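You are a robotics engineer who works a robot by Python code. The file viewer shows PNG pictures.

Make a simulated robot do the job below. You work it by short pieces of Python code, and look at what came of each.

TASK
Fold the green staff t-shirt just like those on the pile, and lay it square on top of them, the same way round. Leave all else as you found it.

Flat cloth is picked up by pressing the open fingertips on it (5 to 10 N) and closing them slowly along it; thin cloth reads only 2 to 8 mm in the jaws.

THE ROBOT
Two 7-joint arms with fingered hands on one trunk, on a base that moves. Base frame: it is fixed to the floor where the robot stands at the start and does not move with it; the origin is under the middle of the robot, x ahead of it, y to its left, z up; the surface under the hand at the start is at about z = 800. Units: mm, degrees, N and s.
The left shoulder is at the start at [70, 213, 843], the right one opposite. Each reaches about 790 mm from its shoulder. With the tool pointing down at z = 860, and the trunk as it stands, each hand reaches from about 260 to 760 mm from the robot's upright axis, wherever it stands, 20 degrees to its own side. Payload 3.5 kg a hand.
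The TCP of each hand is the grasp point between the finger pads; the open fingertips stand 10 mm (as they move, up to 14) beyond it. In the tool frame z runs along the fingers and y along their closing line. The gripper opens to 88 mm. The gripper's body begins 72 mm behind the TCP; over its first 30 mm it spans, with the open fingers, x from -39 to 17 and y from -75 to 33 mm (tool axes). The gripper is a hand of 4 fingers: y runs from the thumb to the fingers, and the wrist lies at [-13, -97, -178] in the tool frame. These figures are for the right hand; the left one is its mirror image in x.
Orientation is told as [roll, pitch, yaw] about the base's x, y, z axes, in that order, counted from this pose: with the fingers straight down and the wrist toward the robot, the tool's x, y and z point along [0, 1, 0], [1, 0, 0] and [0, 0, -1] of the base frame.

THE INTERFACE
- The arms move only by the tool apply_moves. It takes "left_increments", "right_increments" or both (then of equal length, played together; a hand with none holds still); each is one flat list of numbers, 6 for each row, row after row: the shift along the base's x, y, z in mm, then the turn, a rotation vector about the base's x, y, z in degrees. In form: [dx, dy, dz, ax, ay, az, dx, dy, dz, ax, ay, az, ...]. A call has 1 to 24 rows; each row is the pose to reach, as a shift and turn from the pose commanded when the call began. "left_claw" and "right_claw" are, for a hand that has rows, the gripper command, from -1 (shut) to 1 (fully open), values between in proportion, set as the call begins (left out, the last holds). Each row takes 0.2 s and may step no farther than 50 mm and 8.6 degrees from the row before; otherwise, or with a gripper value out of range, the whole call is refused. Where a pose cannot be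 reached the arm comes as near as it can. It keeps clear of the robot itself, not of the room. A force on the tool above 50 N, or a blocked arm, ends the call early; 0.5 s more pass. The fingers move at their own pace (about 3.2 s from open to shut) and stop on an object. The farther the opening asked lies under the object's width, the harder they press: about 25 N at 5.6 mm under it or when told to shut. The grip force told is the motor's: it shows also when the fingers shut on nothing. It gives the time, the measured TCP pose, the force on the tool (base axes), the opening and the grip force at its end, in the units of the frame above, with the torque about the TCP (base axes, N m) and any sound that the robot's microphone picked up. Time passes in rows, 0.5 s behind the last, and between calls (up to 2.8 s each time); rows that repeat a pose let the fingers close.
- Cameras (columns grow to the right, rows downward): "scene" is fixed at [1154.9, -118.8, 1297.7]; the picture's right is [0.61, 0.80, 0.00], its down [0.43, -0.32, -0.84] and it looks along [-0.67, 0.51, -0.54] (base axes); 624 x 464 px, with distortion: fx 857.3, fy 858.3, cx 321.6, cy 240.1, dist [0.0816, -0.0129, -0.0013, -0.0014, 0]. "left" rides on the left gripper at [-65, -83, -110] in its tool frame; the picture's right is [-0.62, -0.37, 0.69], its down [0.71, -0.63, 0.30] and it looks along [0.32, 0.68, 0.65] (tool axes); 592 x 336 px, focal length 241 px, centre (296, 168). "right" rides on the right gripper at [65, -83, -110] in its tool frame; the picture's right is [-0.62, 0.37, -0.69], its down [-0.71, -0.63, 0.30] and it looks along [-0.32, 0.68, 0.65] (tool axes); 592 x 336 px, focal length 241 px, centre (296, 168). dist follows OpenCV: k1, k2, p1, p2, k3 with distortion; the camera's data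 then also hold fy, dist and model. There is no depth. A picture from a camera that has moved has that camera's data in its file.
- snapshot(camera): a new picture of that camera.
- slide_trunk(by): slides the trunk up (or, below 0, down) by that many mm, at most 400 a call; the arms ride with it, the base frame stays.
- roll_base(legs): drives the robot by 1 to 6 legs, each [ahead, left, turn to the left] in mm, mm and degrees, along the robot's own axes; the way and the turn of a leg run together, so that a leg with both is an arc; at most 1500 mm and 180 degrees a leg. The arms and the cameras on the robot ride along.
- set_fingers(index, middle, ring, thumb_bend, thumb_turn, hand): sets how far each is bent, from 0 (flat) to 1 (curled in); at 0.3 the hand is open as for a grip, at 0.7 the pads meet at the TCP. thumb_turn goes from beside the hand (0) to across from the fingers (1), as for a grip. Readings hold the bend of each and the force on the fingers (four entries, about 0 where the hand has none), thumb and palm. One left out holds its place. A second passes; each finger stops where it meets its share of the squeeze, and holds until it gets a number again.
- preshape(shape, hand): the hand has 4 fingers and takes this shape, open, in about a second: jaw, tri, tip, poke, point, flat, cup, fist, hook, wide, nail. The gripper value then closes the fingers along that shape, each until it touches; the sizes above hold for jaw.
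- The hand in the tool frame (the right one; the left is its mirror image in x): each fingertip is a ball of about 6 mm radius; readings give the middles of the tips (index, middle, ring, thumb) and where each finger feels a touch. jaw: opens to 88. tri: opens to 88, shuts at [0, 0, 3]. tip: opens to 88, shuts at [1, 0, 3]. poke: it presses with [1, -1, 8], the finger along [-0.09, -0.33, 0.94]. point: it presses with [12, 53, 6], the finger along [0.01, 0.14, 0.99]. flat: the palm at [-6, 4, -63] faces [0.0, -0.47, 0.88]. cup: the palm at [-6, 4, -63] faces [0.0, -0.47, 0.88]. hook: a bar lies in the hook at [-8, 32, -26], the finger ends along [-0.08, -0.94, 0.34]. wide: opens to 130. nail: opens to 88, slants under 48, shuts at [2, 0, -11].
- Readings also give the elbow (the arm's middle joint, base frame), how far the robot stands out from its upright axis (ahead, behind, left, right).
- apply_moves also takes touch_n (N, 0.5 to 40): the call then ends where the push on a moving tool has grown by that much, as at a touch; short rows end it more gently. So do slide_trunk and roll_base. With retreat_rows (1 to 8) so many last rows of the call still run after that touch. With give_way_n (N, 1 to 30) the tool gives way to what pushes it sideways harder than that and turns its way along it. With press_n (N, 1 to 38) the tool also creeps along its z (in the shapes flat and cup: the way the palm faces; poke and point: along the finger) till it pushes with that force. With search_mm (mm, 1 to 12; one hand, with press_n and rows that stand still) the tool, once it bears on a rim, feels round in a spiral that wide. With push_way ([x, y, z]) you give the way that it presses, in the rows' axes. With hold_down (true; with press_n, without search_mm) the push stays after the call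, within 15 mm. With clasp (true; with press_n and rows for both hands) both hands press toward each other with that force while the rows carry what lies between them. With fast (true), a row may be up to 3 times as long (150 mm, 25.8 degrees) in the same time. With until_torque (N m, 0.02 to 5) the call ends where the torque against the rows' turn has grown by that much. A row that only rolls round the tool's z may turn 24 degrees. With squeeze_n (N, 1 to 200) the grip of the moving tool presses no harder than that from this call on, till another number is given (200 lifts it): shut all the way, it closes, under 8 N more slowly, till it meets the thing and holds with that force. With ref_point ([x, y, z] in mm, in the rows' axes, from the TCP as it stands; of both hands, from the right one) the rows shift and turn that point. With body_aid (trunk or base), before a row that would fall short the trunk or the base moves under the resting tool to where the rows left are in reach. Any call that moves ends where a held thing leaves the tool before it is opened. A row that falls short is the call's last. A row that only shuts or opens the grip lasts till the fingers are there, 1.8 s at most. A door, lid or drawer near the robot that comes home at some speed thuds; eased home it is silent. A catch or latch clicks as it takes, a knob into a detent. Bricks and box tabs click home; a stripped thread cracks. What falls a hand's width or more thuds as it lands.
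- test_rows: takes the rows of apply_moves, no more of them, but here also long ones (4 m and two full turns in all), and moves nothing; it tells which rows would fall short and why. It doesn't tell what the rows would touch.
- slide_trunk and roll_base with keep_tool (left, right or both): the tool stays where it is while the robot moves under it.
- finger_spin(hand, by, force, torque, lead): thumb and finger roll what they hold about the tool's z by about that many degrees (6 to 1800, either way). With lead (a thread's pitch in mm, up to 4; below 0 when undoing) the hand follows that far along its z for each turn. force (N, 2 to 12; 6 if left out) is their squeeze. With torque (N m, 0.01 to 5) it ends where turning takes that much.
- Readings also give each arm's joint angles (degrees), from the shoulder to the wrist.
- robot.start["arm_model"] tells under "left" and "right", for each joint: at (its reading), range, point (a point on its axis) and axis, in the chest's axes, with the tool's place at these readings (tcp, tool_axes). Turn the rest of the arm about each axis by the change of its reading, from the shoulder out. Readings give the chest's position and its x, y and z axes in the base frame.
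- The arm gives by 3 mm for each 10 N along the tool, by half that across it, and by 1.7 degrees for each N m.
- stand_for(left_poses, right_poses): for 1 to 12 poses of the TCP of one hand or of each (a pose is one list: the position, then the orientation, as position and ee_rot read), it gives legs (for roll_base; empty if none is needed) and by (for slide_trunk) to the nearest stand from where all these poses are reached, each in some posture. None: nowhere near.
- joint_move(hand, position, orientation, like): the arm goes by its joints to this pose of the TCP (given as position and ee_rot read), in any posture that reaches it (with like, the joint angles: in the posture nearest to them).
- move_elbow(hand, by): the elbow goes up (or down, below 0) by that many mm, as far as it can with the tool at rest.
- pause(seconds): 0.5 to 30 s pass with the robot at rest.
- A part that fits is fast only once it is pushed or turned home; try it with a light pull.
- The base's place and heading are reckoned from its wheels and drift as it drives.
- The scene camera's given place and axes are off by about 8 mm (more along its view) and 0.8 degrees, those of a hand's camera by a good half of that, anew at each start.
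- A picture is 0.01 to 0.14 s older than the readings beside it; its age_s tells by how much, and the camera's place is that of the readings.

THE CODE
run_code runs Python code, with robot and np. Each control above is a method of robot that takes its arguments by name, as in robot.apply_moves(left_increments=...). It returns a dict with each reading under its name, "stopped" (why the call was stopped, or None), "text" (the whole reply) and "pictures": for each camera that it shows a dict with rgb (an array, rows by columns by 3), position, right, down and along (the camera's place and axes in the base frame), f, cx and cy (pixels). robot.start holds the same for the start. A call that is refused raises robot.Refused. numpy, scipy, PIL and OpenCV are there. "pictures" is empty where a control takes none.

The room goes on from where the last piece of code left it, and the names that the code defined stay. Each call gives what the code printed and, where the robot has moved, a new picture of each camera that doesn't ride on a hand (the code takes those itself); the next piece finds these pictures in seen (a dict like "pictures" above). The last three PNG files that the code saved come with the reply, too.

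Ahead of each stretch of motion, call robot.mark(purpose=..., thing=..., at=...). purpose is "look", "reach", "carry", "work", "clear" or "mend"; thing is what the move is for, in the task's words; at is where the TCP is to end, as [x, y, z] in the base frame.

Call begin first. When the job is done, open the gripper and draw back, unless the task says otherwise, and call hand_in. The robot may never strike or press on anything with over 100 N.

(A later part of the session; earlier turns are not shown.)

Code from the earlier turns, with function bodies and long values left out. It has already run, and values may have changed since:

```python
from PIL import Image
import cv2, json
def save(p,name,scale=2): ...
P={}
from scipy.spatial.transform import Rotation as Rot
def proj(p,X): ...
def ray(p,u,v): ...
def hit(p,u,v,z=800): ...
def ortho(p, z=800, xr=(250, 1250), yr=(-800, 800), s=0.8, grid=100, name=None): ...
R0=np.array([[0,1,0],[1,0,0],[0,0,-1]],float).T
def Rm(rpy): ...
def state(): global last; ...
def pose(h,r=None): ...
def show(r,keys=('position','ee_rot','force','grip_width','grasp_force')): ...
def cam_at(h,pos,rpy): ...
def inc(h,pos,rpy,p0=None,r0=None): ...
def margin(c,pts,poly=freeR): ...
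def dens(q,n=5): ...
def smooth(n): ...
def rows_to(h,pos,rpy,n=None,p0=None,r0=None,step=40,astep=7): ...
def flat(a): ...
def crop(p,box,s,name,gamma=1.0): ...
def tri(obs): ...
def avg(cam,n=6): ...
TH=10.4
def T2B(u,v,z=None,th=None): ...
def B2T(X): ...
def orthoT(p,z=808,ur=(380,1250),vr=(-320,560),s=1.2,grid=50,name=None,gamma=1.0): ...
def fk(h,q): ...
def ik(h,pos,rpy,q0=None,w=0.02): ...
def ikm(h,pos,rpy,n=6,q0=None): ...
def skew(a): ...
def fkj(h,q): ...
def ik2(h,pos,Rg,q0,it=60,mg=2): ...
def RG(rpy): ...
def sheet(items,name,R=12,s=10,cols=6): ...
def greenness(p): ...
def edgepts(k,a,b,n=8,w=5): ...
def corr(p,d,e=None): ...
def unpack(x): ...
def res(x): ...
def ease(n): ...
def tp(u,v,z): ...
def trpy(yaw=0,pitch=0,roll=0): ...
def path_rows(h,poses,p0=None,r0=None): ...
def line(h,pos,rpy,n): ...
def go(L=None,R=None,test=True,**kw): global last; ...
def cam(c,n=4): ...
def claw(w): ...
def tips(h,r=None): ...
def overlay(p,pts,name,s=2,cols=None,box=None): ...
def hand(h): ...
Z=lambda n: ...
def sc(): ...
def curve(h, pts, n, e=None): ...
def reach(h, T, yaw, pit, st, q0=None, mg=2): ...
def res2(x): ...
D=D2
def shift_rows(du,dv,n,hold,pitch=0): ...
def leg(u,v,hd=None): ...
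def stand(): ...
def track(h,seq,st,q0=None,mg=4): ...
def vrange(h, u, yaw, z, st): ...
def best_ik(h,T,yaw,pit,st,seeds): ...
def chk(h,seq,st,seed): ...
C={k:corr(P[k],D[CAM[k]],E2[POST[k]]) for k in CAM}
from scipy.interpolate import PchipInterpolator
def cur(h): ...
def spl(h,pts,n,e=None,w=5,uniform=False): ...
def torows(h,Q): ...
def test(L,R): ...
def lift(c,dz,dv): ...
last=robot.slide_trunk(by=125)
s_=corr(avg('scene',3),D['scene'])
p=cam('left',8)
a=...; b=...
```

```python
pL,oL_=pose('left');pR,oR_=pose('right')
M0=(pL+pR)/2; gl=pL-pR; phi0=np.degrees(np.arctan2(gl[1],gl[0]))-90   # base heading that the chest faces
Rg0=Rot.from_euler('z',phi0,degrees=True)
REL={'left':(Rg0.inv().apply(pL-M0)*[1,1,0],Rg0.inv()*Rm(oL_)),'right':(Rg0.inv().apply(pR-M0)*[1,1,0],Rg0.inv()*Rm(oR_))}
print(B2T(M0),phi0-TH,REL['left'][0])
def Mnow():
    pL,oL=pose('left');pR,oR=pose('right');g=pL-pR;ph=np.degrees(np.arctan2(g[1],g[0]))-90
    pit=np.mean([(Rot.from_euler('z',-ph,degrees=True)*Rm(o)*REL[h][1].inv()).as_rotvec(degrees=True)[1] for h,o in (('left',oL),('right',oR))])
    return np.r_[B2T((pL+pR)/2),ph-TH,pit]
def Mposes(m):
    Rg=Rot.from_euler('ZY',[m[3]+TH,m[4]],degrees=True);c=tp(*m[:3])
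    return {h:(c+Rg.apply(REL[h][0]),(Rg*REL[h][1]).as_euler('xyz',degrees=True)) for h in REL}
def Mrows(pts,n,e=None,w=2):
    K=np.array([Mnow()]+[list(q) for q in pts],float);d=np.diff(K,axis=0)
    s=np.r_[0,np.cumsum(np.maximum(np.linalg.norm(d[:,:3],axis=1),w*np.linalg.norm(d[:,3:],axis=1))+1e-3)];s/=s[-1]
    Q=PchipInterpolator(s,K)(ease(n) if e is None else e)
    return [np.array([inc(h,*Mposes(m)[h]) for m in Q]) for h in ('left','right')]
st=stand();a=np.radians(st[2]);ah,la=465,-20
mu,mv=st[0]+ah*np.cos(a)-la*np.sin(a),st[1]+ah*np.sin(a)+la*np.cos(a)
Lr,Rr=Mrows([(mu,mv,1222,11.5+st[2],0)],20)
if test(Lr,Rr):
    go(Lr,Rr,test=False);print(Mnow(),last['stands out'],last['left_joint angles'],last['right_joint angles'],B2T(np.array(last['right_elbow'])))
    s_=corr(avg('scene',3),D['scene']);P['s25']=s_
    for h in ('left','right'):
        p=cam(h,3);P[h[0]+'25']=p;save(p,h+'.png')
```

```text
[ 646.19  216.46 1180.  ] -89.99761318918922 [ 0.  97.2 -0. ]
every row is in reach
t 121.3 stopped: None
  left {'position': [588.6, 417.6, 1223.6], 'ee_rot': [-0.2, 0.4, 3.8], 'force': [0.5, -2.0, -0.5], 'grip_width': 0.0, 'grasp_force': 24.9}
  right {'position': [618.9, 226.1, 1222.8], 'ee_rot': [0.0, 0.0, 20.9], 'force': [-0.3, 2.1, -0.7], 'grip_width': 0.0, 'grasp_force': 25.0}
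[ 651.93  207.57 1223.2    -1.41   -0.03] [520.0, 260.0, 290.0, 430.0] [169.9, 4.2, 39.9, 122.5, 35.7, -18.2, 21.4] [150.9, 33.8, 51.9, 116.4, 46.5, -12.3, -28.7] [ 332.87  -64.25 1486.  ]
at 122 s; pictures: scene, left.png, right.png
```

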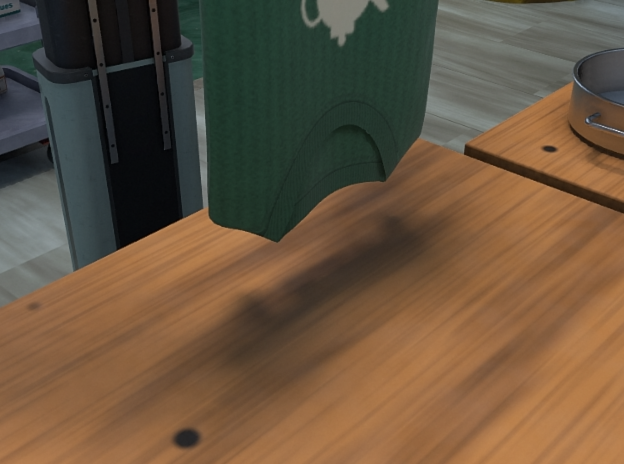

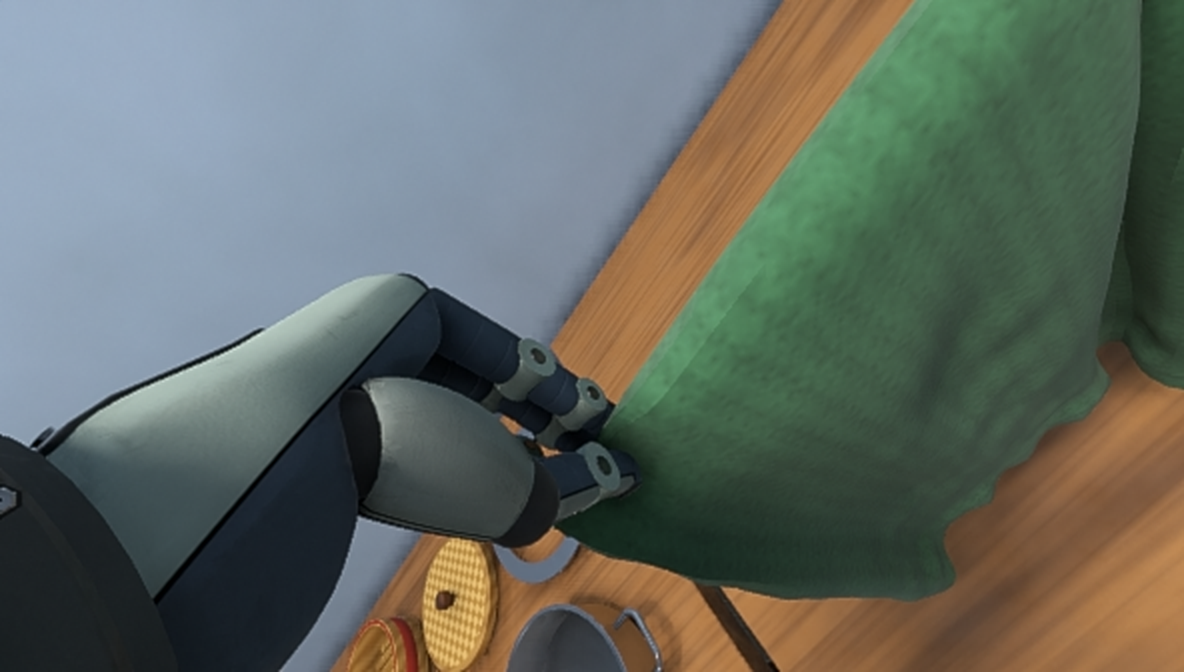

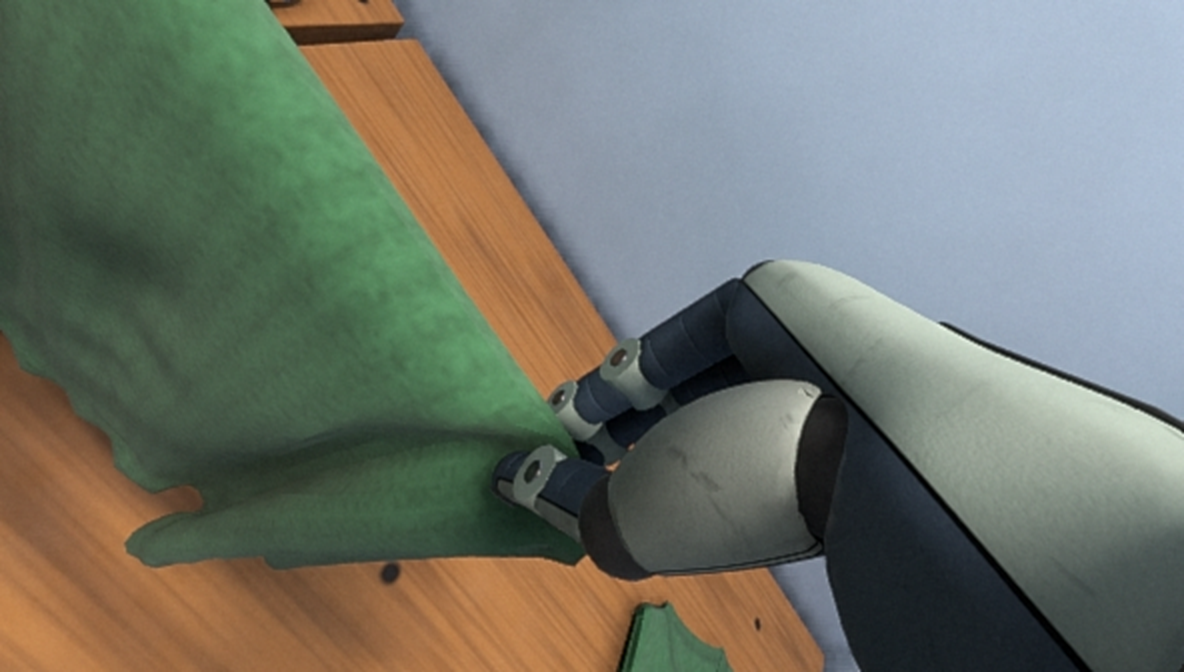

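```python
print('table end',[B2T(hit(C['pile1'],u/3,v/3,800.3)).round() for u,v in ((682,188),(800,455),(925,715))],[B2T(hit(C['r2'],u/3,v/3,800.3)).round() for u,v in ((538,340),(630,600),(720,850))])
print('wall/floor',[B2T(hit(P['l24'],u/2,v/2,0)).round() for u,v in ((815,97),(885,8))],[B2T(hit(P['r24'],u/2,v/2,0)).round() for u,v in ((690,590),(755,668))])
def simM(st,ms,qL,qR):
    out=[]
    for m in ms:
        ps=Mposes(m);row=[]
        for h in ('left','right'):
            p,o=ps[h];a=np.radians(st[2]+TH);d=p-tp(st[0],st[1],st[3])
            X=np.array([d[0]*np.cos(a)+d[1]*np.sin(a)-8,-d[0]*np.sin(a)+d[1]*np.cos(a),d[2]])
            q,e,pts=ik2(h,X,(Rot.from_euler('z',-a)*Rm(o)).as_matrix()@R0,qL if h=='left' else qR,mg=1)
            if h=='left': qL=q
            else: qR=q
            el=pts[3];b=np.radians(st[2]);row.append((int(e),int(q[3]),int(st[1]+(el[0]+8)*np.sin(b)+el[1]*np.cos(b))))
        out.append(row)
    return out
def onl(s,z,pit=0,off=0):   # point s mm along the pile's middle line from its crease edge
    a=np.radians(11.5);return (626+s*np.cos(a)-off*np.sin(a),-524+s*np.sin(a)+off*np.cos(a),z,11.5,pit)
for st in [(260,-420,0,1268),(260,-400,-5,1268),(280,-400,-5,1268),(260,-380,-10,1268)]:
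    print(st)
    ms=[onl(150,1220),onl(300,1200,-10),onl(360,1175,-20),onl(300,1130,-20),onl(200,1030,-20),onl(100,930,-20),onl(40,865,-20)]
    for m,o in zip(ms,simM(st,ms,last['left_joint angles'],last['right_joint angles'])): print('   ',np.round(m),o)
```

```text
table end [array([1227., -884.,  800.]), array([ 842., -872.,  800.]), array([ 549., -882.,  800.])] [array([1215., -885.,  800.]), array([ 821., -882.,  800.]), array([ 516., -881.,  800.])]
wall/floor [array([  99., -898.,    0.]), array([-199., -896.,    0.])] [array([-795., -855.,    0.]), array([-1322.,  -919.,     0.])]
(260, -420, 0, 1268)
    [ 773. -494. 1220.   12.    0.] [(0, 105, -254), (0, 105, -795)]
    [ 920. -464. 1200.   12.  -10.] [(0, 81, -273), (0, 73, -728)]
    [ 979. -452. 1175.   12.  -20.] [(0, 73, -283), (0, 64, -712)]
    [ 920. -464. 1130.   12.  -20.] [(0, 90, -291), (0, 86, -761)]
    [ 822. -484. 1030.   12.  -20.] [(0, 107, -332), (0, 110, -816)]
    [ 724. -504.  930.   12.  -20.] [(7, 108, -336), (0, 121, -850)]
    [ 665. -516.  865.   12.  -20.] [(29, 105, -335), (0, 118, -849)]
(260, -400, -5, 1268)
    [ 773. -494. 1220.   12.    0.] [(0, 108, -245), (0, 100, -776)]
    [ 920. -464. 1200.   12.  -10.] [(0, 85, -264), (0, 66, -707)]
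    [ 979. -452. 1175.   12.  -20.] [(0, 77, -276), (0, 55, -690)]
    [ 920. -464. 1130.   12.  -20.] [(0, 94, -287), (0, 80, -744)]
    [ 822. -484. 1030.   12.  -20.] [(0, 109, -338), (0, 106, -803)]
    [ 724. -504.  930.   12.  -20.] [(9, 110, -346), (0, 117, -840)]
    [ 665. -516.  865.   12.  -20.] [(32, 105, -345), (0, 115, -844)]
(280, -400, -5, 1268)
    [ 773. -494. 1220.   12.    0.] [(0, 112, -242), (0, 105, -786)]
    [ 920. -464. 1200.   12.  -10.] [(0, 90, -261), (0, 74, -721)]
    [ 979. -452. 1175.   12.  -20.] [(0, 84, -275), (0, 65, -707)]
    [ 920. -464. 1130.   12.  -20.] [(0, 99, -289), (0, 87, -756)]
    [ 822. -484. 1030.   12.  -20.] [(0, 113, -339), (0, 110, -811)]
    [ 724. -504.  930.   12.  -20.] [(17, 113, -346), (0, 120, -848)]
    [ 665. -516.  865.   12.  -20.] [(40, 108, -345), (0, 118, -850)]
(260, -380, -10, 1268)
    [ 773. -494. 1220.   12.    0.] [(0, 109, -237), (0, 95, -756)]
    [ 920. -464. 1200.   12.  -10.] [(0, 88, -257), (0, 58, -682)]
    [ 979. -452. 1175.   12.  -20.] [(0, 81, -270), (0, 44, -661)]
    [ 920. -464. 1130.   12.  -20.] [(0, 97, -284), (0, 73, -725)]
    [ 822. -484. 1030.   12.  -20.] [(0, 111, -344), (0, 100, -788)]
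    [ 724. -504.  930.   12.  -20.] [(11, 110, -356), (0, 112, -827)]
    [ 665. -516.  865.   12.  -20.] [(34, 106, -356), (0, 111, -835)]
at 122 s; pictures: none, as the robot has not moved
```

```python
def ikM(h,m,st,q0,mg=2):
    p,o=Mposes(m)[h];a=np.radians(st[2]+TH);d=p-tp(st[0],st[1],st[3])
    X=np.array([d[0]*np.cos(a)+d[1]*np.sin(a)-8,-d[0]*np.sin(a)+d[1]*np.cos(a),d[2]])
    q,e,pts=ik2(h,X,(Rot.from_euler('z',-a)*Rm(o)).as_matrix()@R0,q0,mg=mg);b=np.radians(st[2]);el=pts[3]
    return q,e,st[1]+(el[0]+8)*np.sin(b)+el[1]*np.cos(b)
qR0=[160,0,25,116,20,-12,-5];qL0=last['left_joint angles']
for st in [(230,-420,0,1268),(230,-460,0,1268),(210,-440,0,1268),(230,-420,-8,1268),(230,-450,8,1268)]:
  for pe in (-20,-8):
    ms=[onl(150,1220),onl(300,1200,-10),onl(365,1175,-22),onl(300,1130,-20),onl(200,1030,pe),onl(100,930,pe),onl(35,860,pe)]
    ql,qr=qL0,qR0;o=[]
    for m in ms:
        ql,el,_=ikM('left',m,st,ql);qr,er,ev=ikM('right',m,st,qr);o.append((int(el),int(er),int(ev)))
    print(st,pe,o[2:],ql.round())
```

```text
(230, -420, 0, 1268) -20 [(0, 0, -658), (0, 0, -688), (0, 0, -725), (0, 0, -756), (21, 0, -768)] [ 86. -21.  40. 100.  82.  50.  54.]
(230, -420, 0, 1268) -8 [(0, 0, -658), (0, 0, -688), (0, 0, -706), (0, 0, -739), (0, 0, -758)] [ 91. -21.  41. 102.  74.  41.  50.]
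(230, -460, 0, 1268) -20 [(0, 0, -673), (0, 0, -700), (0, 0, -730), (0, 0, -748), (17, 0, -741)] [ 88. -21.  34. 106.  82.  51.  62.]
(230, -460, 0, 1268) -8 [(0, 0, -673), (0, 0, -700), (0, 0, -716), (0, 0, -739), (0, 0, -751)] [ 95. -21.  34. 109.  69.  42.  55.]
(210, -440, 0, 1268) -20 [(0, 0, -654), (0, 0, -688), (0, 0, -723), (0, 0, -748), (11, 0, -752)] [ 86. -21.  37.  99.  82.  51.  56.]
(210, -440, 0, 1268) -8 [(0, 0, -654), (0, 0, -688), (0, 0, -707), (0, 0, -735), (0, 0, -750)] [ 96. -21.  35. 103.  65.  40.  47.]
(230, -420, -8, 1268) -20 [(0, 0, -639), (0, 0, -680), (0, 0, -717), (0, 0, -746), (23, 0, -757)] [ 89. -21.  34. 106.  82.  44.  67.]
(230, -420, -8, 1268) -8 [(0, 0, -639), (0, 0, -680), (0, 0, -700), (0, 0, -731), (0, 0, -749)] [ 94. -21.  35. 109.  74.  38.  63.]
(230, -450, 8, 1268) -20 [(0, 0, -678), (0, 0, -704), (0, 0, -737), (0, 0, -764), (13, 0, -772)] [ 83. -21.  42.  98.  82.  57.  46.]
(230, -450, 8, 1268) -8 [(0, 0, -678), (0, 0, -704), (0, 0, -720), (0, 0, -749), (0, 0, -766)] [ 91. -21.  42. 101.  69.  44.  39.]
at 122 s; pictures: none, as the robot has not moved
```

```python
last=robot.move_elbow(hand='right',by=50);show(last);print(last['stands out'],last['right_joint angles'],B2T(np.array(last['right_elbow'])),Mnow())
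```

```text
t 123.2 stopped: None
  left {'position': [588.5, 418.9, 1223.6], 'ee_rot': [-0.2, 0.4, 3.7], 'force': [0.5, -2.1, -0.7], 'grip_width': 0.0, 'grasp_force': 25.8}
  right {'position': [618.2, 227.5, 1222.9], 'ee_rot': [-0.1, 0.0, 20.7], 'force': [-0.9, 2.4, -0.6], 'grip_width': 0.0, 'grasp_force': 24.8}
[520.0, 260.0, 290.0, 370.0] [164.3, 20.1, 28.6, 117.8, 21.2, -16.0, -20.9] [ 306.2     0.94 1532.9 ] [ 651.78  208.97 1223.25   -1.58   -0.04]
at 124 s; pictures: scene
```

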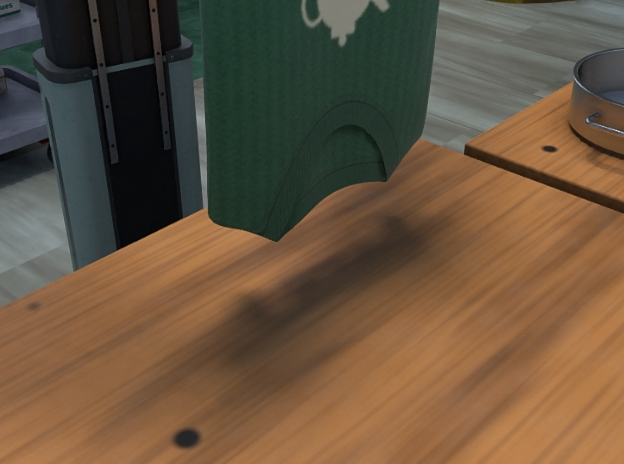

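```python
def arcleg(u,v,hd):
    a,l,t=leg(u,v,hd);h=np.radians(t)/2;k=1 if abs(h)<1e-6 else h/np.sin(h)
    return [float(k*(a*np.cos(h)+l*np.sin(h))),float(k*(-a*np.sin(h)+l*np.cos(h))),t]
lg=arcleg(222,-425,0);print(lg)
robot.mark(purpose='carry',thing='folded green t-shirt to the pile',at=list(map(float,tp(640,-420,855))))
last=robot.roll_base(legs=[lg]);show(last);print(stand(),Mnow(),last['stands out'])
for h in ('left','right'):
    p=cam(h,4);P[h[0]+'26']=p;save(p,h+'.png')
a=orthoT(P['l26'],z=800,ur=(600,1300),vr=(-950,-200),s=1,grid=50,gamma=0.8)
b=orthoT(P['r26'],z=800,ur=(600,1300),vr=(-950,-200),s=1,grid=50,gamma=0.8)
Image.fromarray(np.hstack([a,b])).save('a.png')
```

```text
[103.47282208926572, -753.8230958065112, 13.0]
t 128.9 stopped: None
  left {'position': [716.4, -224.2, 1223.4], 'ee_rot': [-0.1, 0.4, 16.8], 'force': [1.0, -1.9, -0.6], 'grip_width': 0.0, 'grasp_force': 25.0}
  right {'position': [789.3, -403.8, 1222.5], 'ee_rot': [0.0, 0.0, 33.8], 'force': [-1.1, 2.2, -0.7], 'grip_width': 0.0, 'grasp_force': 24.6}
[ 221.35 -421.48    0.   1268.2 ] [ 683.8  -444.75 1222.95   11.69   -0.03] [520.0, 260.0, 290.0, 370.0]
at 130 s; pictures: scene, left.png, right.png, a.png
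```

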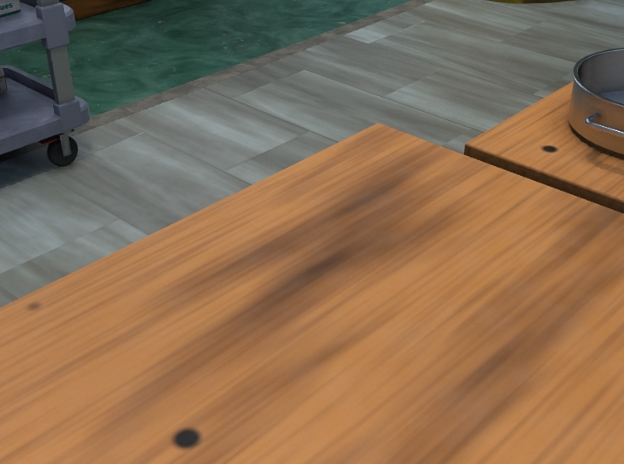

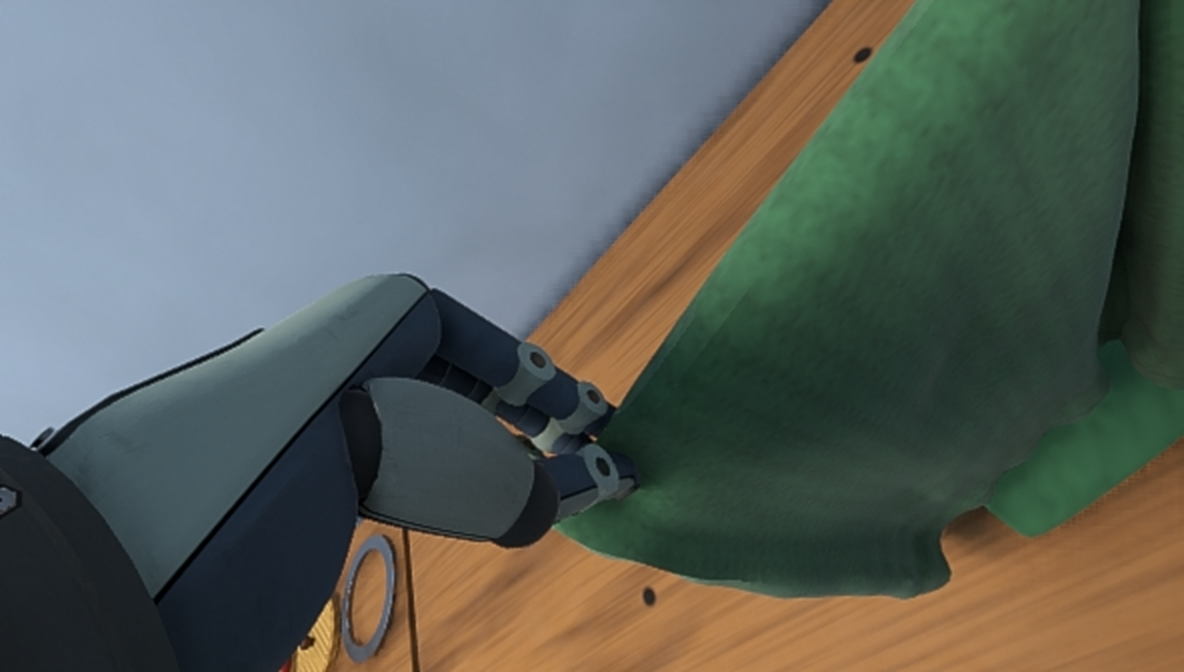

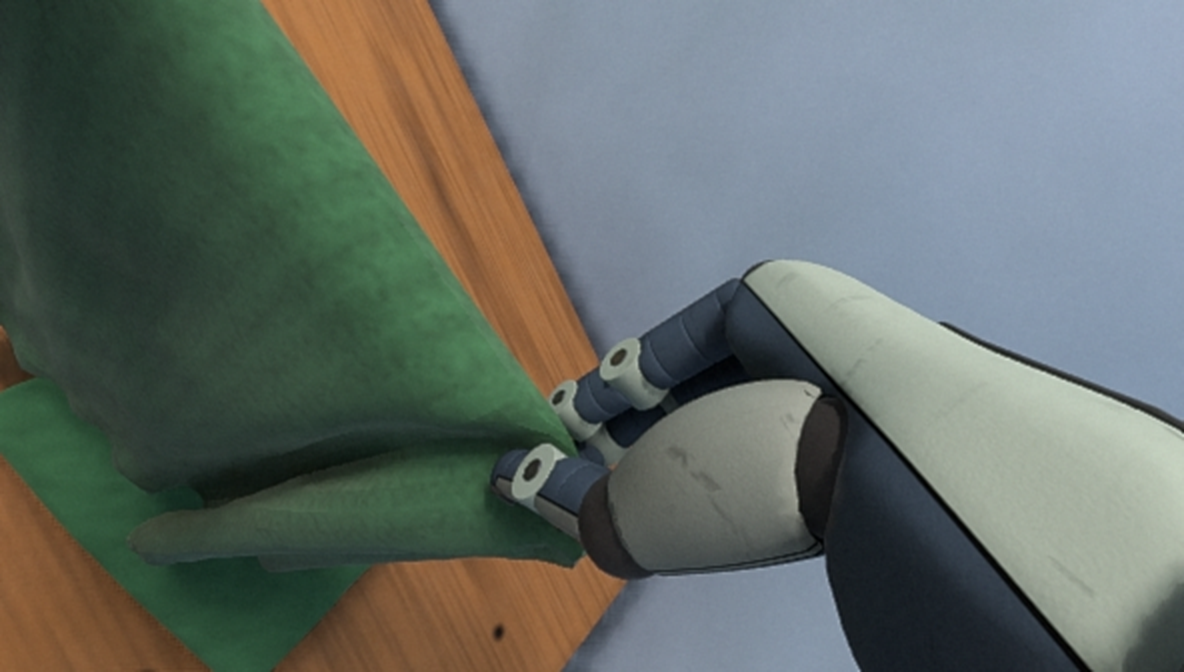

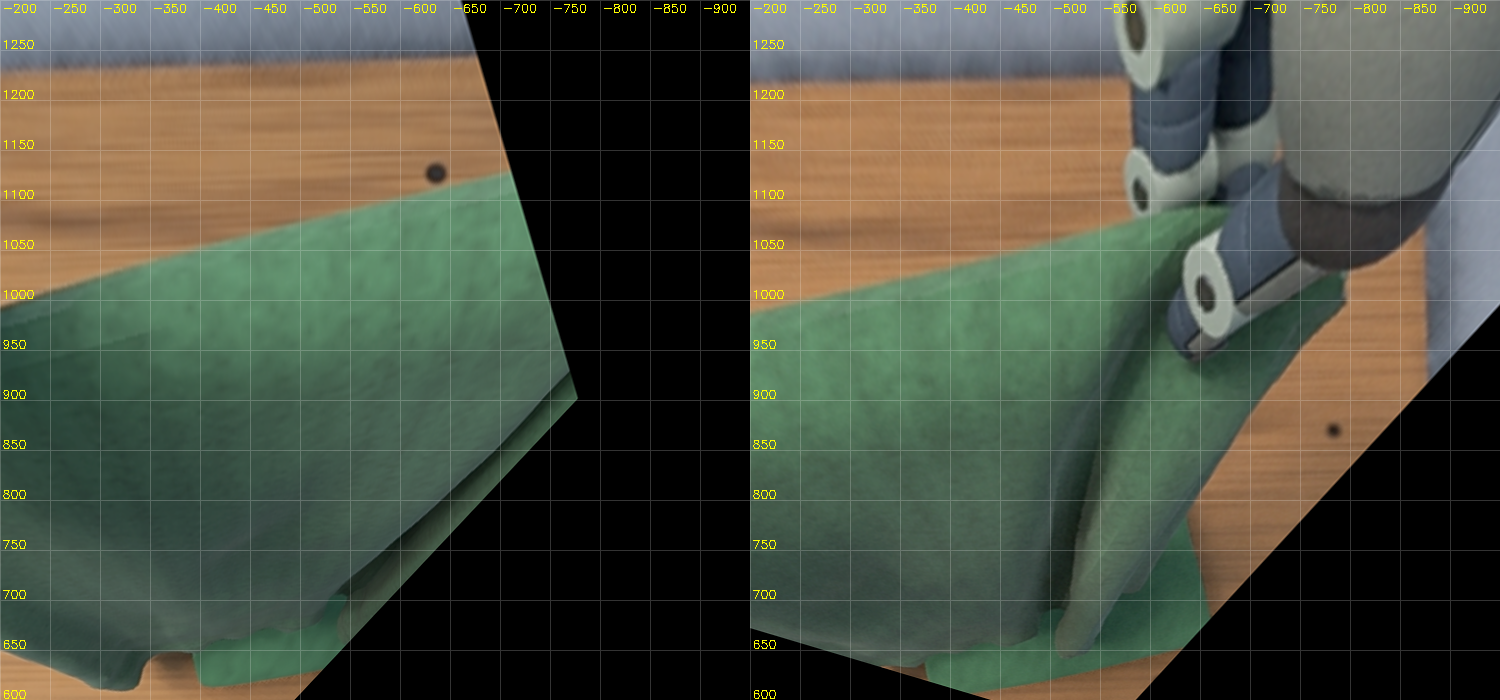

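```python
PO=np.array([632.,-521.]);PH=11.5
def onl(s,z,pit=0,off=-2):
    a=np.radians(PH);return (PO[0]+s*np.cos(a)-off*np.sin(a),PO[1]+s*np.sin(a)+off*np.cos(a),z,PH,pit)
for s,pt in ((395,-28),(385,-25),(375,-25),(365,-22)):
    Lr,Rr=Mrows([onl(200,1222,-10),onl(s-15,1205,pt),onl(s,1168,pt)],18);print(s,pt,test(Lr,Rr))
```

```text
every row is in reach
395 -28 True
every row is in reach
385 -25 True
every row is in reach
375 -25 True
every row is in reach
365 -22 True
at 130 s; pictures: scene
```

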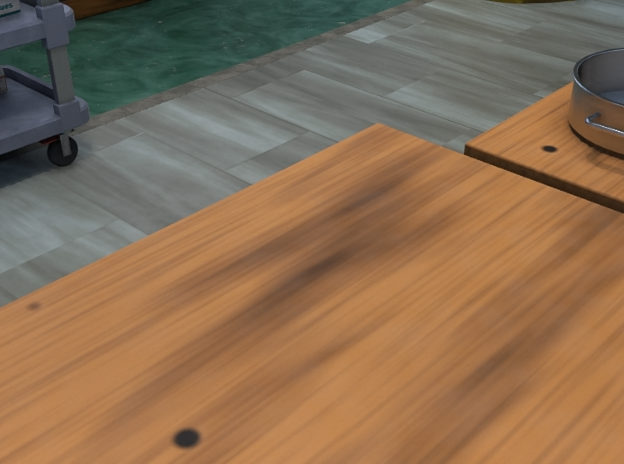

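```python
Lr,Rr=Mrows([onl(160,1221,-1),onl(270,1205,-4)],12)
if test(Lr,Rr):
    go(Lr,Rr,test=False);print(Mnow(),last['stands out'])
    for h in ('left','right'):
        p=cam(h,4);P[h[0]+'27']=p;save(p,h+'.png')
    ims=[]
    for k in ('l27','r27'):
        im=orthoT(P[k],z=828,ur=(720,1020),vr=(-800,-200),s=1.6,grid=50,gamma=0.7)
        a=np.radians(PH)
        for off in (-135,0,135):
            q=[onl(s,0,0,off)[:2] for s in (0,350)];cv2.line(im,*[(int((-200-v)*1.6),int((1020-u)*1.6)) for u,v in q],(255,0,0),1)
        ims.append(im)
    Image.fromarray(np.vstack(ims)).save('a.png')
```

```text
every row is in reach
t 132.7 stopped: None
  left {'position': [931.1, -209.0, 1204.1], 'ee_rot': [0.5, -3.3, 16.8], 'force': [0.9, -1.8, -0.4], 'grip_width': 0.0, 'grasp_force': 25.0}
  right {'position': [1003.1, -388.5, 1204.7], 'ee_rot': [-0.9, -3.7, 34.2], 'force': [-1.5, 1.6, -0.6], 'grip_width': 0.0, 'grasp_force': 25.3}
[ 897.28 -468.42 1204.4    11.46   -3.81] [730.0, 260.0, 270.0, 320.0]
at 137 s; pictures: scene, left.png, right.png, a.png
```

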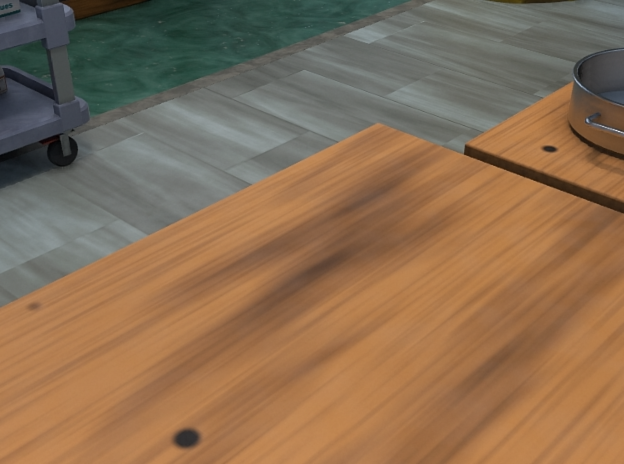

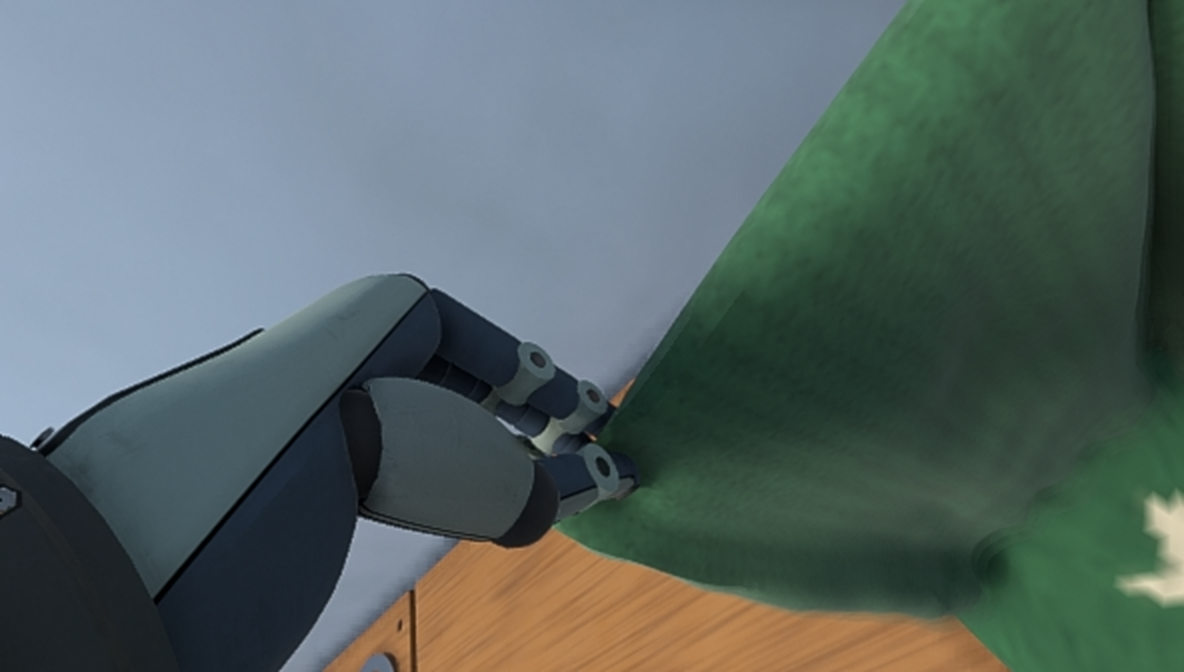

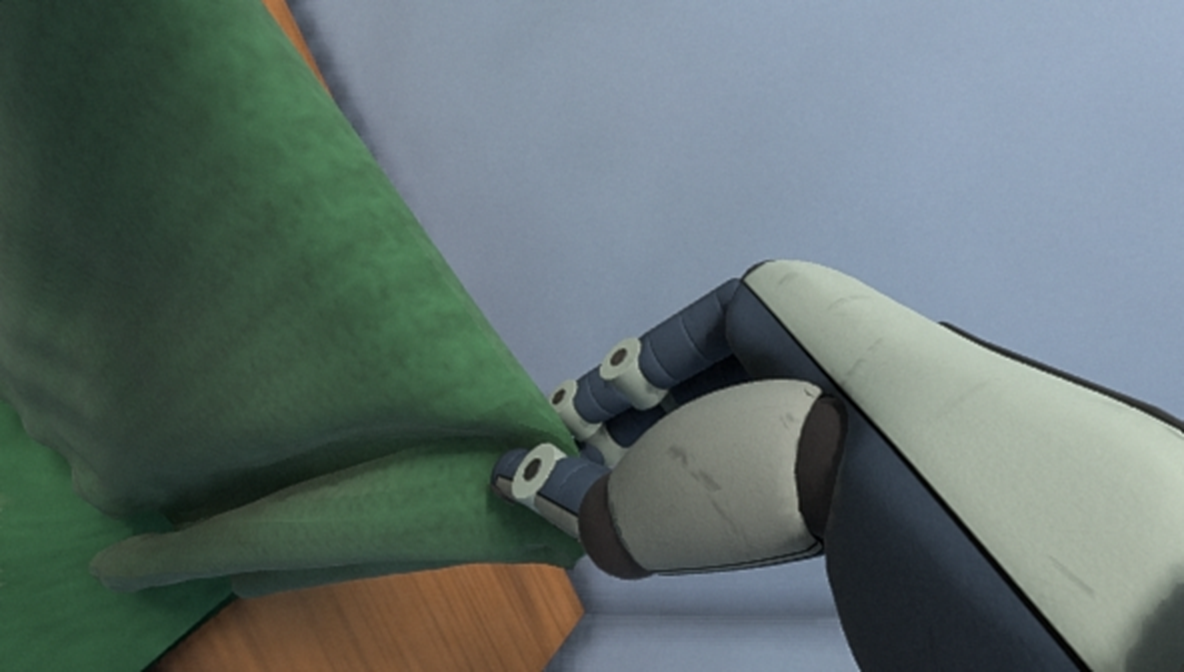

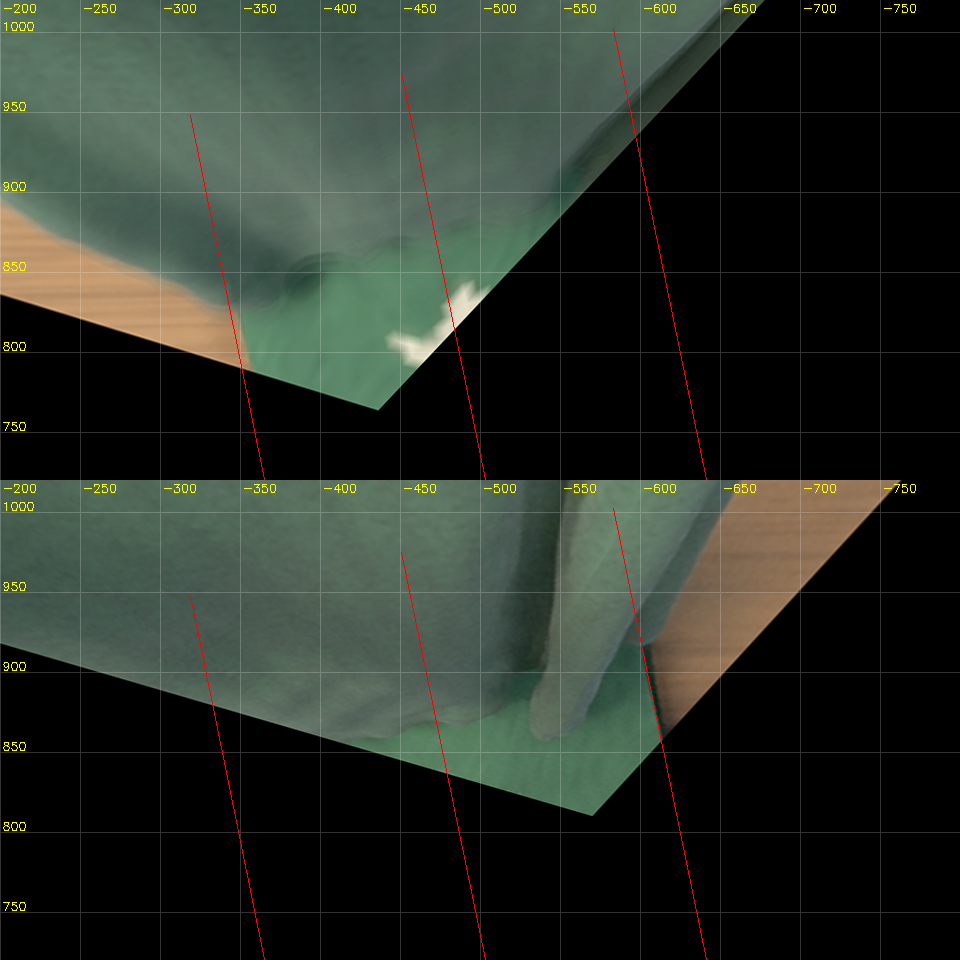

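```python
for a in ((479.5,292),(474,299),(462,305)):
    for b in ((481,262),(476,266),(465,266)):
        X,e=tri([(P['l24'],*a),(P['s24'],*b)]);print(a,b,B2T(X),e)
# neck points: level, 152 mm apart, in the turned pose (TCP z 1223)
for z in (880,890,900):
    A=B2T(hit(P['s25'],277,241,z));B=B2T(hit(P['s25'],385,182,z));print(z,A.round(),B.round(),np.linalg.norm(A-B).round(),B2T(hit(P['s25'],212,222,z+20)).round(),B2T(hit(P['s25'],421,137,z+20)).round())
```

```text
(479.5, 292) (481, 262) [763.96 282.02 830.1 ] [[-1.1, 7.3], [-10.7, -0.1]]
(479.5, 292) (476, 266) [762.67 280.53 825.6 ] [[-0.8, 5.5], [-8.2, -0.1]]
(479.5, 292) (465, 266) [758.38 277.66 825.  ] [[-0.2, 1.8], [-2.7, -0.1]]
(474, 299) (481, 262) [771.04 281.23 833.6 ] [[-0.4, 3.0], [-4.5, 0.0]]
(474, 299) (476, 266) [769.84 279.72 829.3 ] [[-0.2, 1.3], [-1.9, -0.0]]
(474, 299) (465, 266) [765.65 276.83 829.  ] [[0.2, -2.5], [3.6, -0.2]]
(462, 305) (481, 262) [782.1  275.03 842.1 ] [[0.2, -1.9], [2.8, -0.2]]
(462, 305) (476, 266) [781.08 273.39 838.1 ] [[0.4, -3.6], [5.4, -0.4]]
(462, 305) (465, 266) [776.88 270.4  838.1 ] [[0.7, -7.4], [10.9, -0.8]]
880 [659. 129. 880.] [661. 277. 880.] 148.0 [619.  90. 900.] [651. 348. 900.]
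890 [670. 118. 890.] [672. 263. 890.] 145.0 [632.  80. 910.] [663. 331. 910.]
900 [681. 107. 900.] [683. 248. 900.] 141.0 [644.  69. 920.] [674. 314. 920.]
at 137 s; pictures: none, as the robot has not moved
```

```python
Lr,Rr=Mrows([onl(345,1200,-16,-14),onl(390,1186,-24,-22),onl(397,1168,-26,-24)],10)
if test(Lr,Rr):
    go(Lr,Rr,test=False);print(Mnow(),last['stands out'])
    Lr,Rr=Mrows([onl(360,1164,-21,-8),onl(325,1140,-17,-4),onl(270,1092,-10,-4),onl(200,1028,-4,-4)],20,w=1)
    if test(Lr,Rr):
        go(Lr,Rr,test=False);print(Mnow(),last['stands out'],B2T(np.array(last['right_elbow'])))
    for h in ('left','right'):
        p=cam(h,4);P[h[0]+'28']=p;crop(p,(0,0,592,336),2,h+'.png',0.65)
```

```text
right hand would fall short: row 8, 9, 10 (row 8: the arm is stretched; short by 8.0 mm and 1.0 degrees; no clear posture reaches the last pose from here; it does with the base 100.0 mm ahead and 0.0 to the left; with body_aid the robot looks for a place from which the rows are in reach)
at 137 s; pictures: scene
```

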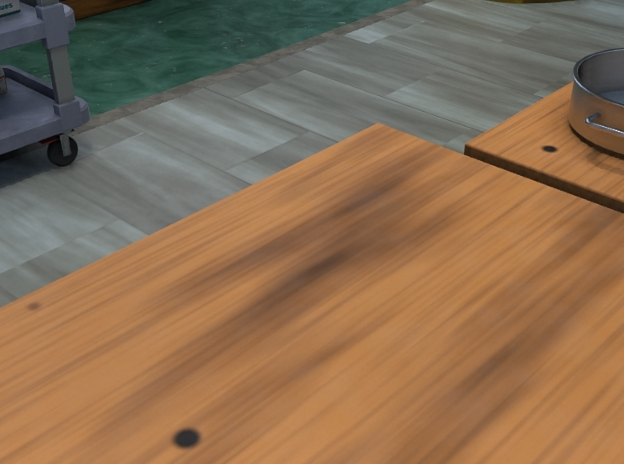

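```python
for s,pt in ((392,-30),(388,-30),(384,-30),(380,-28)):
    Lr,Rr=Mrows([onl(340,1200,-19,-14),onl(s-7,1186,pt+2,-21),onl(s,1168,pt,-22)],10)
    ok=test(Lr,Rr)
    if ok: break
print(s,pt)
if ok:
    go(Lr,Rr,test=False);print(Mnow(),last['stands out'])
    Lr,Rr=Mrows([onl(355,1163,-24,-8),onl(322,1139,-18,-4),onl(270,1092,-10,-4),onl(200,1028,-3,-4)],20,w=1)
    if test(Lr,Rr):
        go(Lr,Rr,test=False);print(Mnow(),last['stands out'],B2T(np.array(last['right_elbow'])))
    for h in ('left','right'):
        p=cam(h,4);P[h[0]+'28']=p;crop(p,(0,0,592,336),2,h+'.png',0.65)
```

```text
every row is in reach
392 -30
t 139.6 stopped: None
  left {'position': [1052.4, -183.2, 1168.4], 'ee_rot': [2.7, -29.5, 16.0], 'force': [0.3, -2.0, -0.6], 'grip_width': 0.0, 'grasp_force': 24.6}
  right {'position': [1125.8, -362.8, 1167.4], 'ee_rot': [-7.1, -29.2, 36.0], 'force': [-1.7, 2.5, -1.6], 'grip_width': 0.0, 'grasp_force': 24.8}
[1021.93 -465.12 1167.9    11.83  -30.03] [840.0, 260.0, 280.0, 300.0]
every row is in reach
t 145.1 stopped: None
  left {'position': [865.4, -237.2, 1028.2], 'ee_rot': [0.2, -2.8, 16.9], 'force': [1.1, -2.4, -0.2], 'grip_width': 0.0, 'grasp_force': 25.5}
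  right {'position': [936.7, -417.8, 1028.8], 'ee_rot': [-0.8, -3.5, 33.9], 'force': [-0.7, 2.4, -0.2], 'grip_width': 0.0, 'grasp_force': 25.1}
[ 827.13 -484.78 1028.5    11.14   -3.44] [660.0, 260.0, 270.0, 360.0] [ 545.48 -717.25 1402.  ]
at 145 s; pictures: scene, left.png, right.png
```

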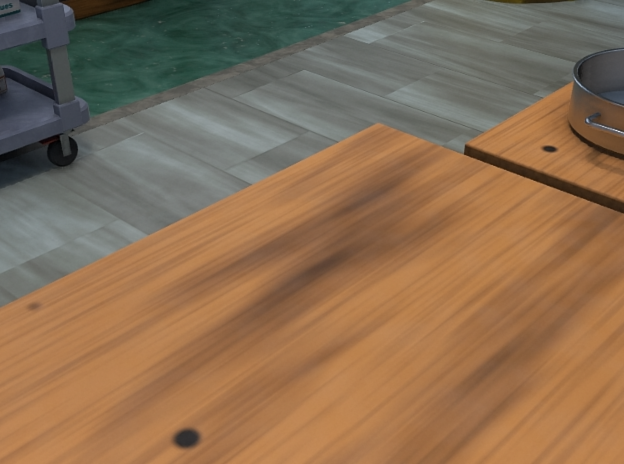

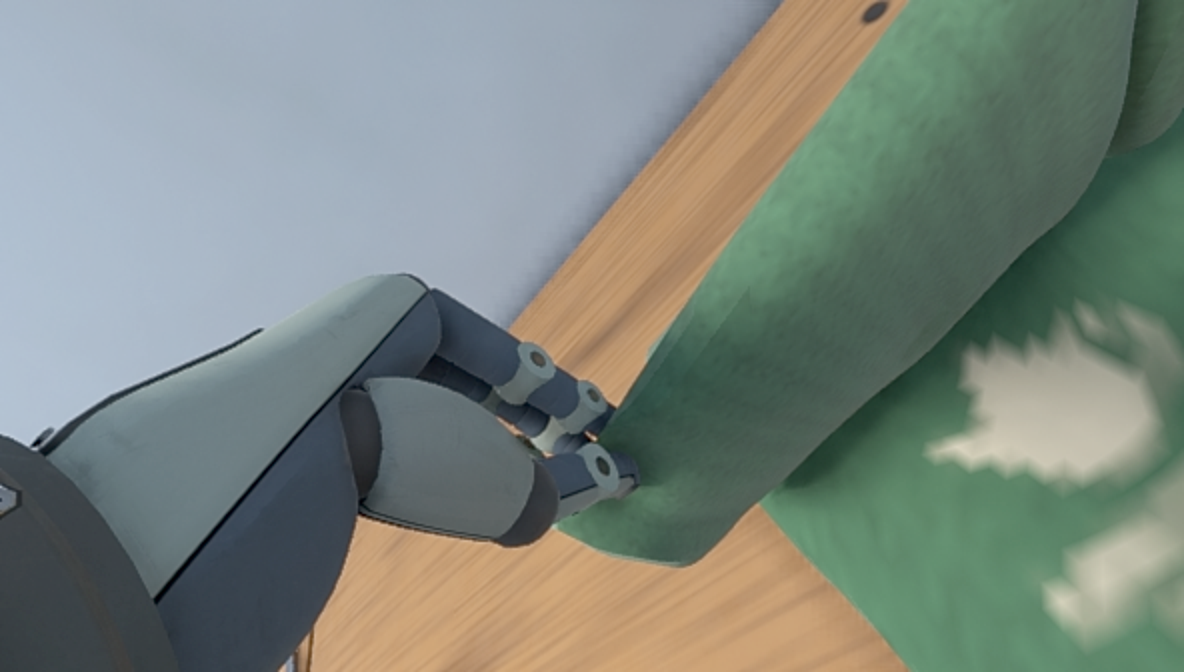

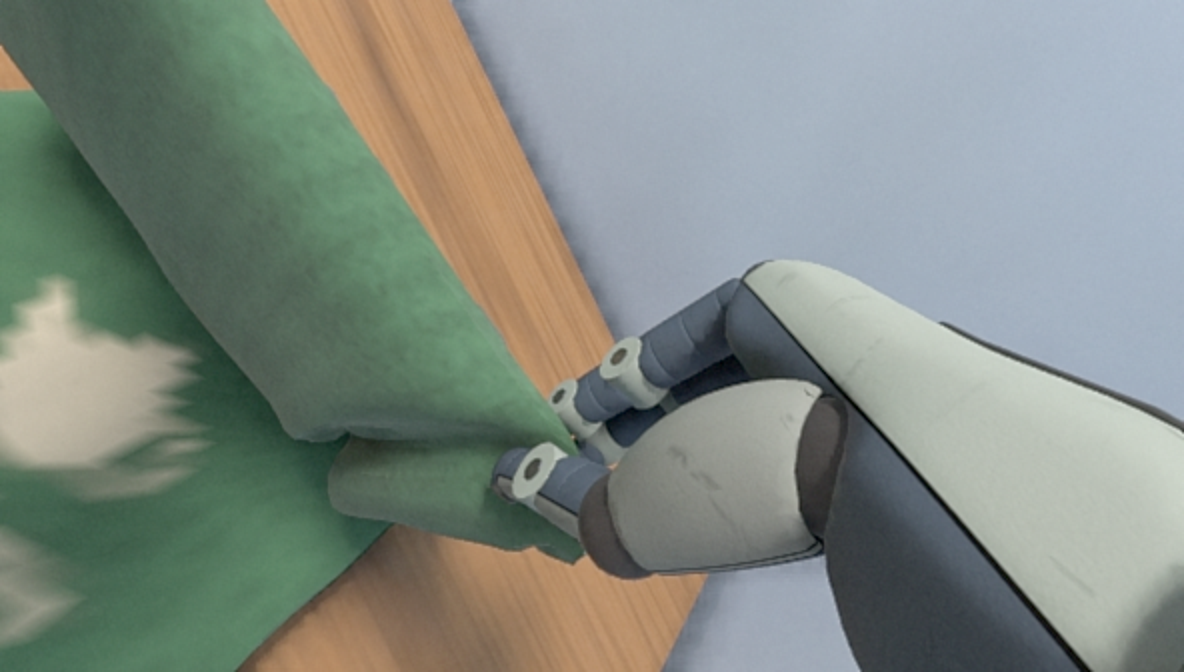

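```python
def pileview(keys,z,ur,name,vr=(-760,-260),s=1.8,gamma=0.7):
    ims=[]
    for k in keys:
        im=orthoT(P[k],z=z,ur=ur,vr=vr,s=s,grid=50,gamma=gamma)
        px=lambda q:(int((vr[1]-q[1])*s),int((ur[1]-q[0])*s))
        for a,b in (((0,-135),(350,-135)),((0,135),(350,135)),((0,-135),(0,135)),((350,-135),(350,135))):
            cv2.line(im,px(onl(a[0],0,0,a[1])),px(onl(b[0],0,0,b[1])),(255,0,0),1)
        ims.append(im)
    Image.fromarray(np.hstack(ims)).save(name)
pileview(('l28','r28'),833,(660,1020),'a.png')
print(tri([(P['l28'],464,227),(P['r28'],27,140)]))
X,e=tri([(P['l28'],464,227),(P['r28'],27,140)]);print(B2T(X))
```

```text
(array([ 863.5, -295.3,  871.2]), [[3.0, 2.1], [4.1, -1.7]])
[ 796.01 -446.33  871.2 ]
at 145 s; pictures: a.png
```

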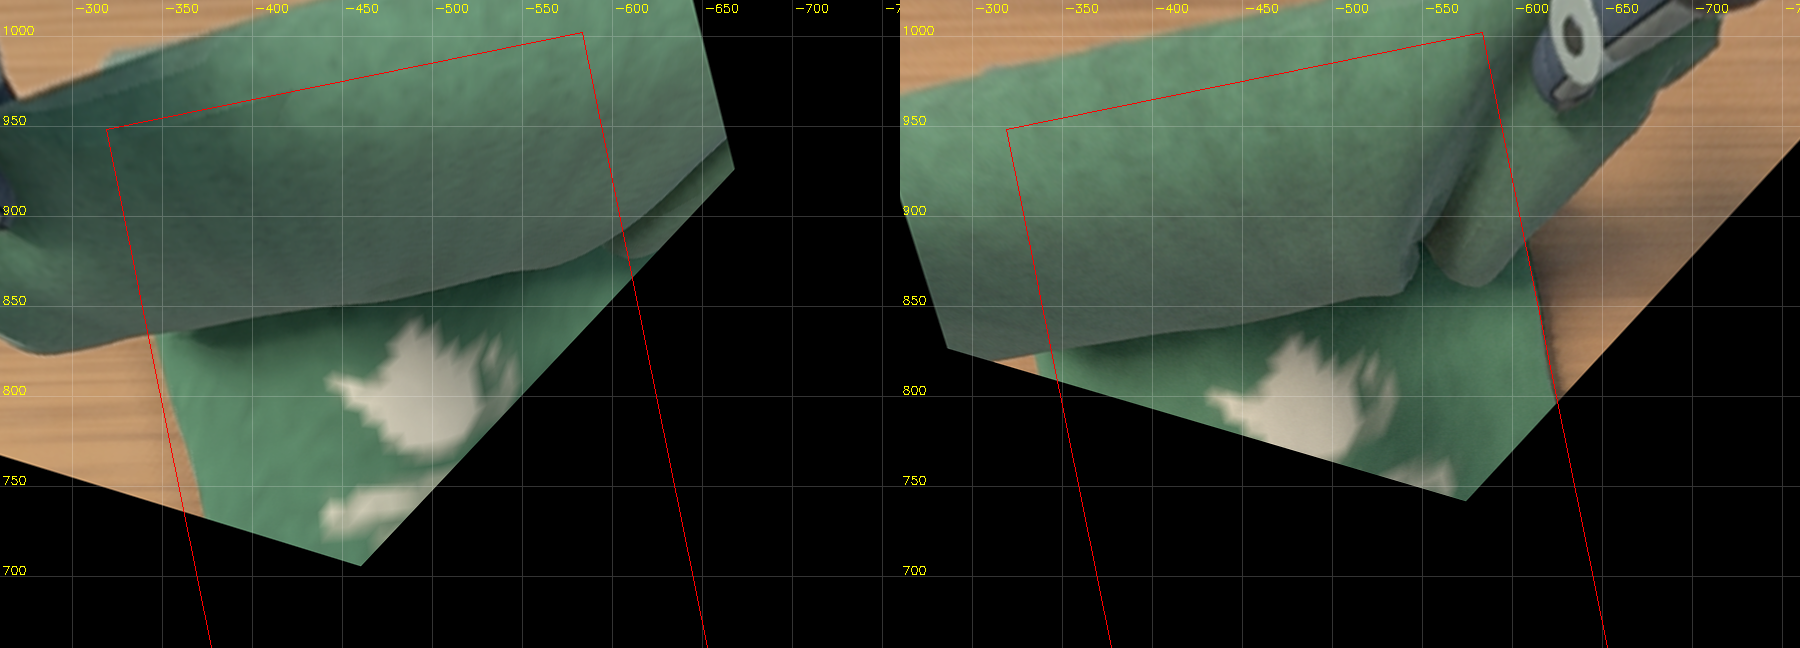

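```python
for pt in (-12,-8,-4,0):
    Lr,Rr=Mrows([onl(130,963,-4,-3),onl(70,910,pt*.7,-3),onl(22,874,pt,-3)],16,w=1)
    ok=test(Lr,Rr)
    if ok: break
if ok:
    go(Lr,Rr,test=False);print(pt,Mnow(),last['stands out'],B2T(np.array(last['right_elbow'])))
    for h in ('left','right'):
        p=cam(h,4);P[h[0]+'29']=p;crop(p,(0,0,592,336),2,h+'.png',0.65)
    pileview(('l29','r29'),845,(540,1050),'a.png')
```

```text
every row is in reach
t 148.8 stopped: None
  left {'position': [700.2, -303.6, 874.4], 'ee_rot': [1.2, -11.4, 16.6], 'force': [1.2, -1.5, 0.0], 'grip_width': 0.0, 'grasp_force': 25.0}
  right {'position': [772.6, -484.3, 874.1], 'ee_rot': [-2.6, -11.5, 34.2], 'force': [-0.7, 2.9, -0.3], 'grip_width': 0.0, 'grasp_force': 24.7}
-12 [ 653.19 -520.41  874.25   11.43  -11.86] [480.0, 260.0, 280.0, 440.0] [ 543.93 -793.32 1290.1 ]
at 149 s; pictures: scene, left.png, right.png, a.png
```

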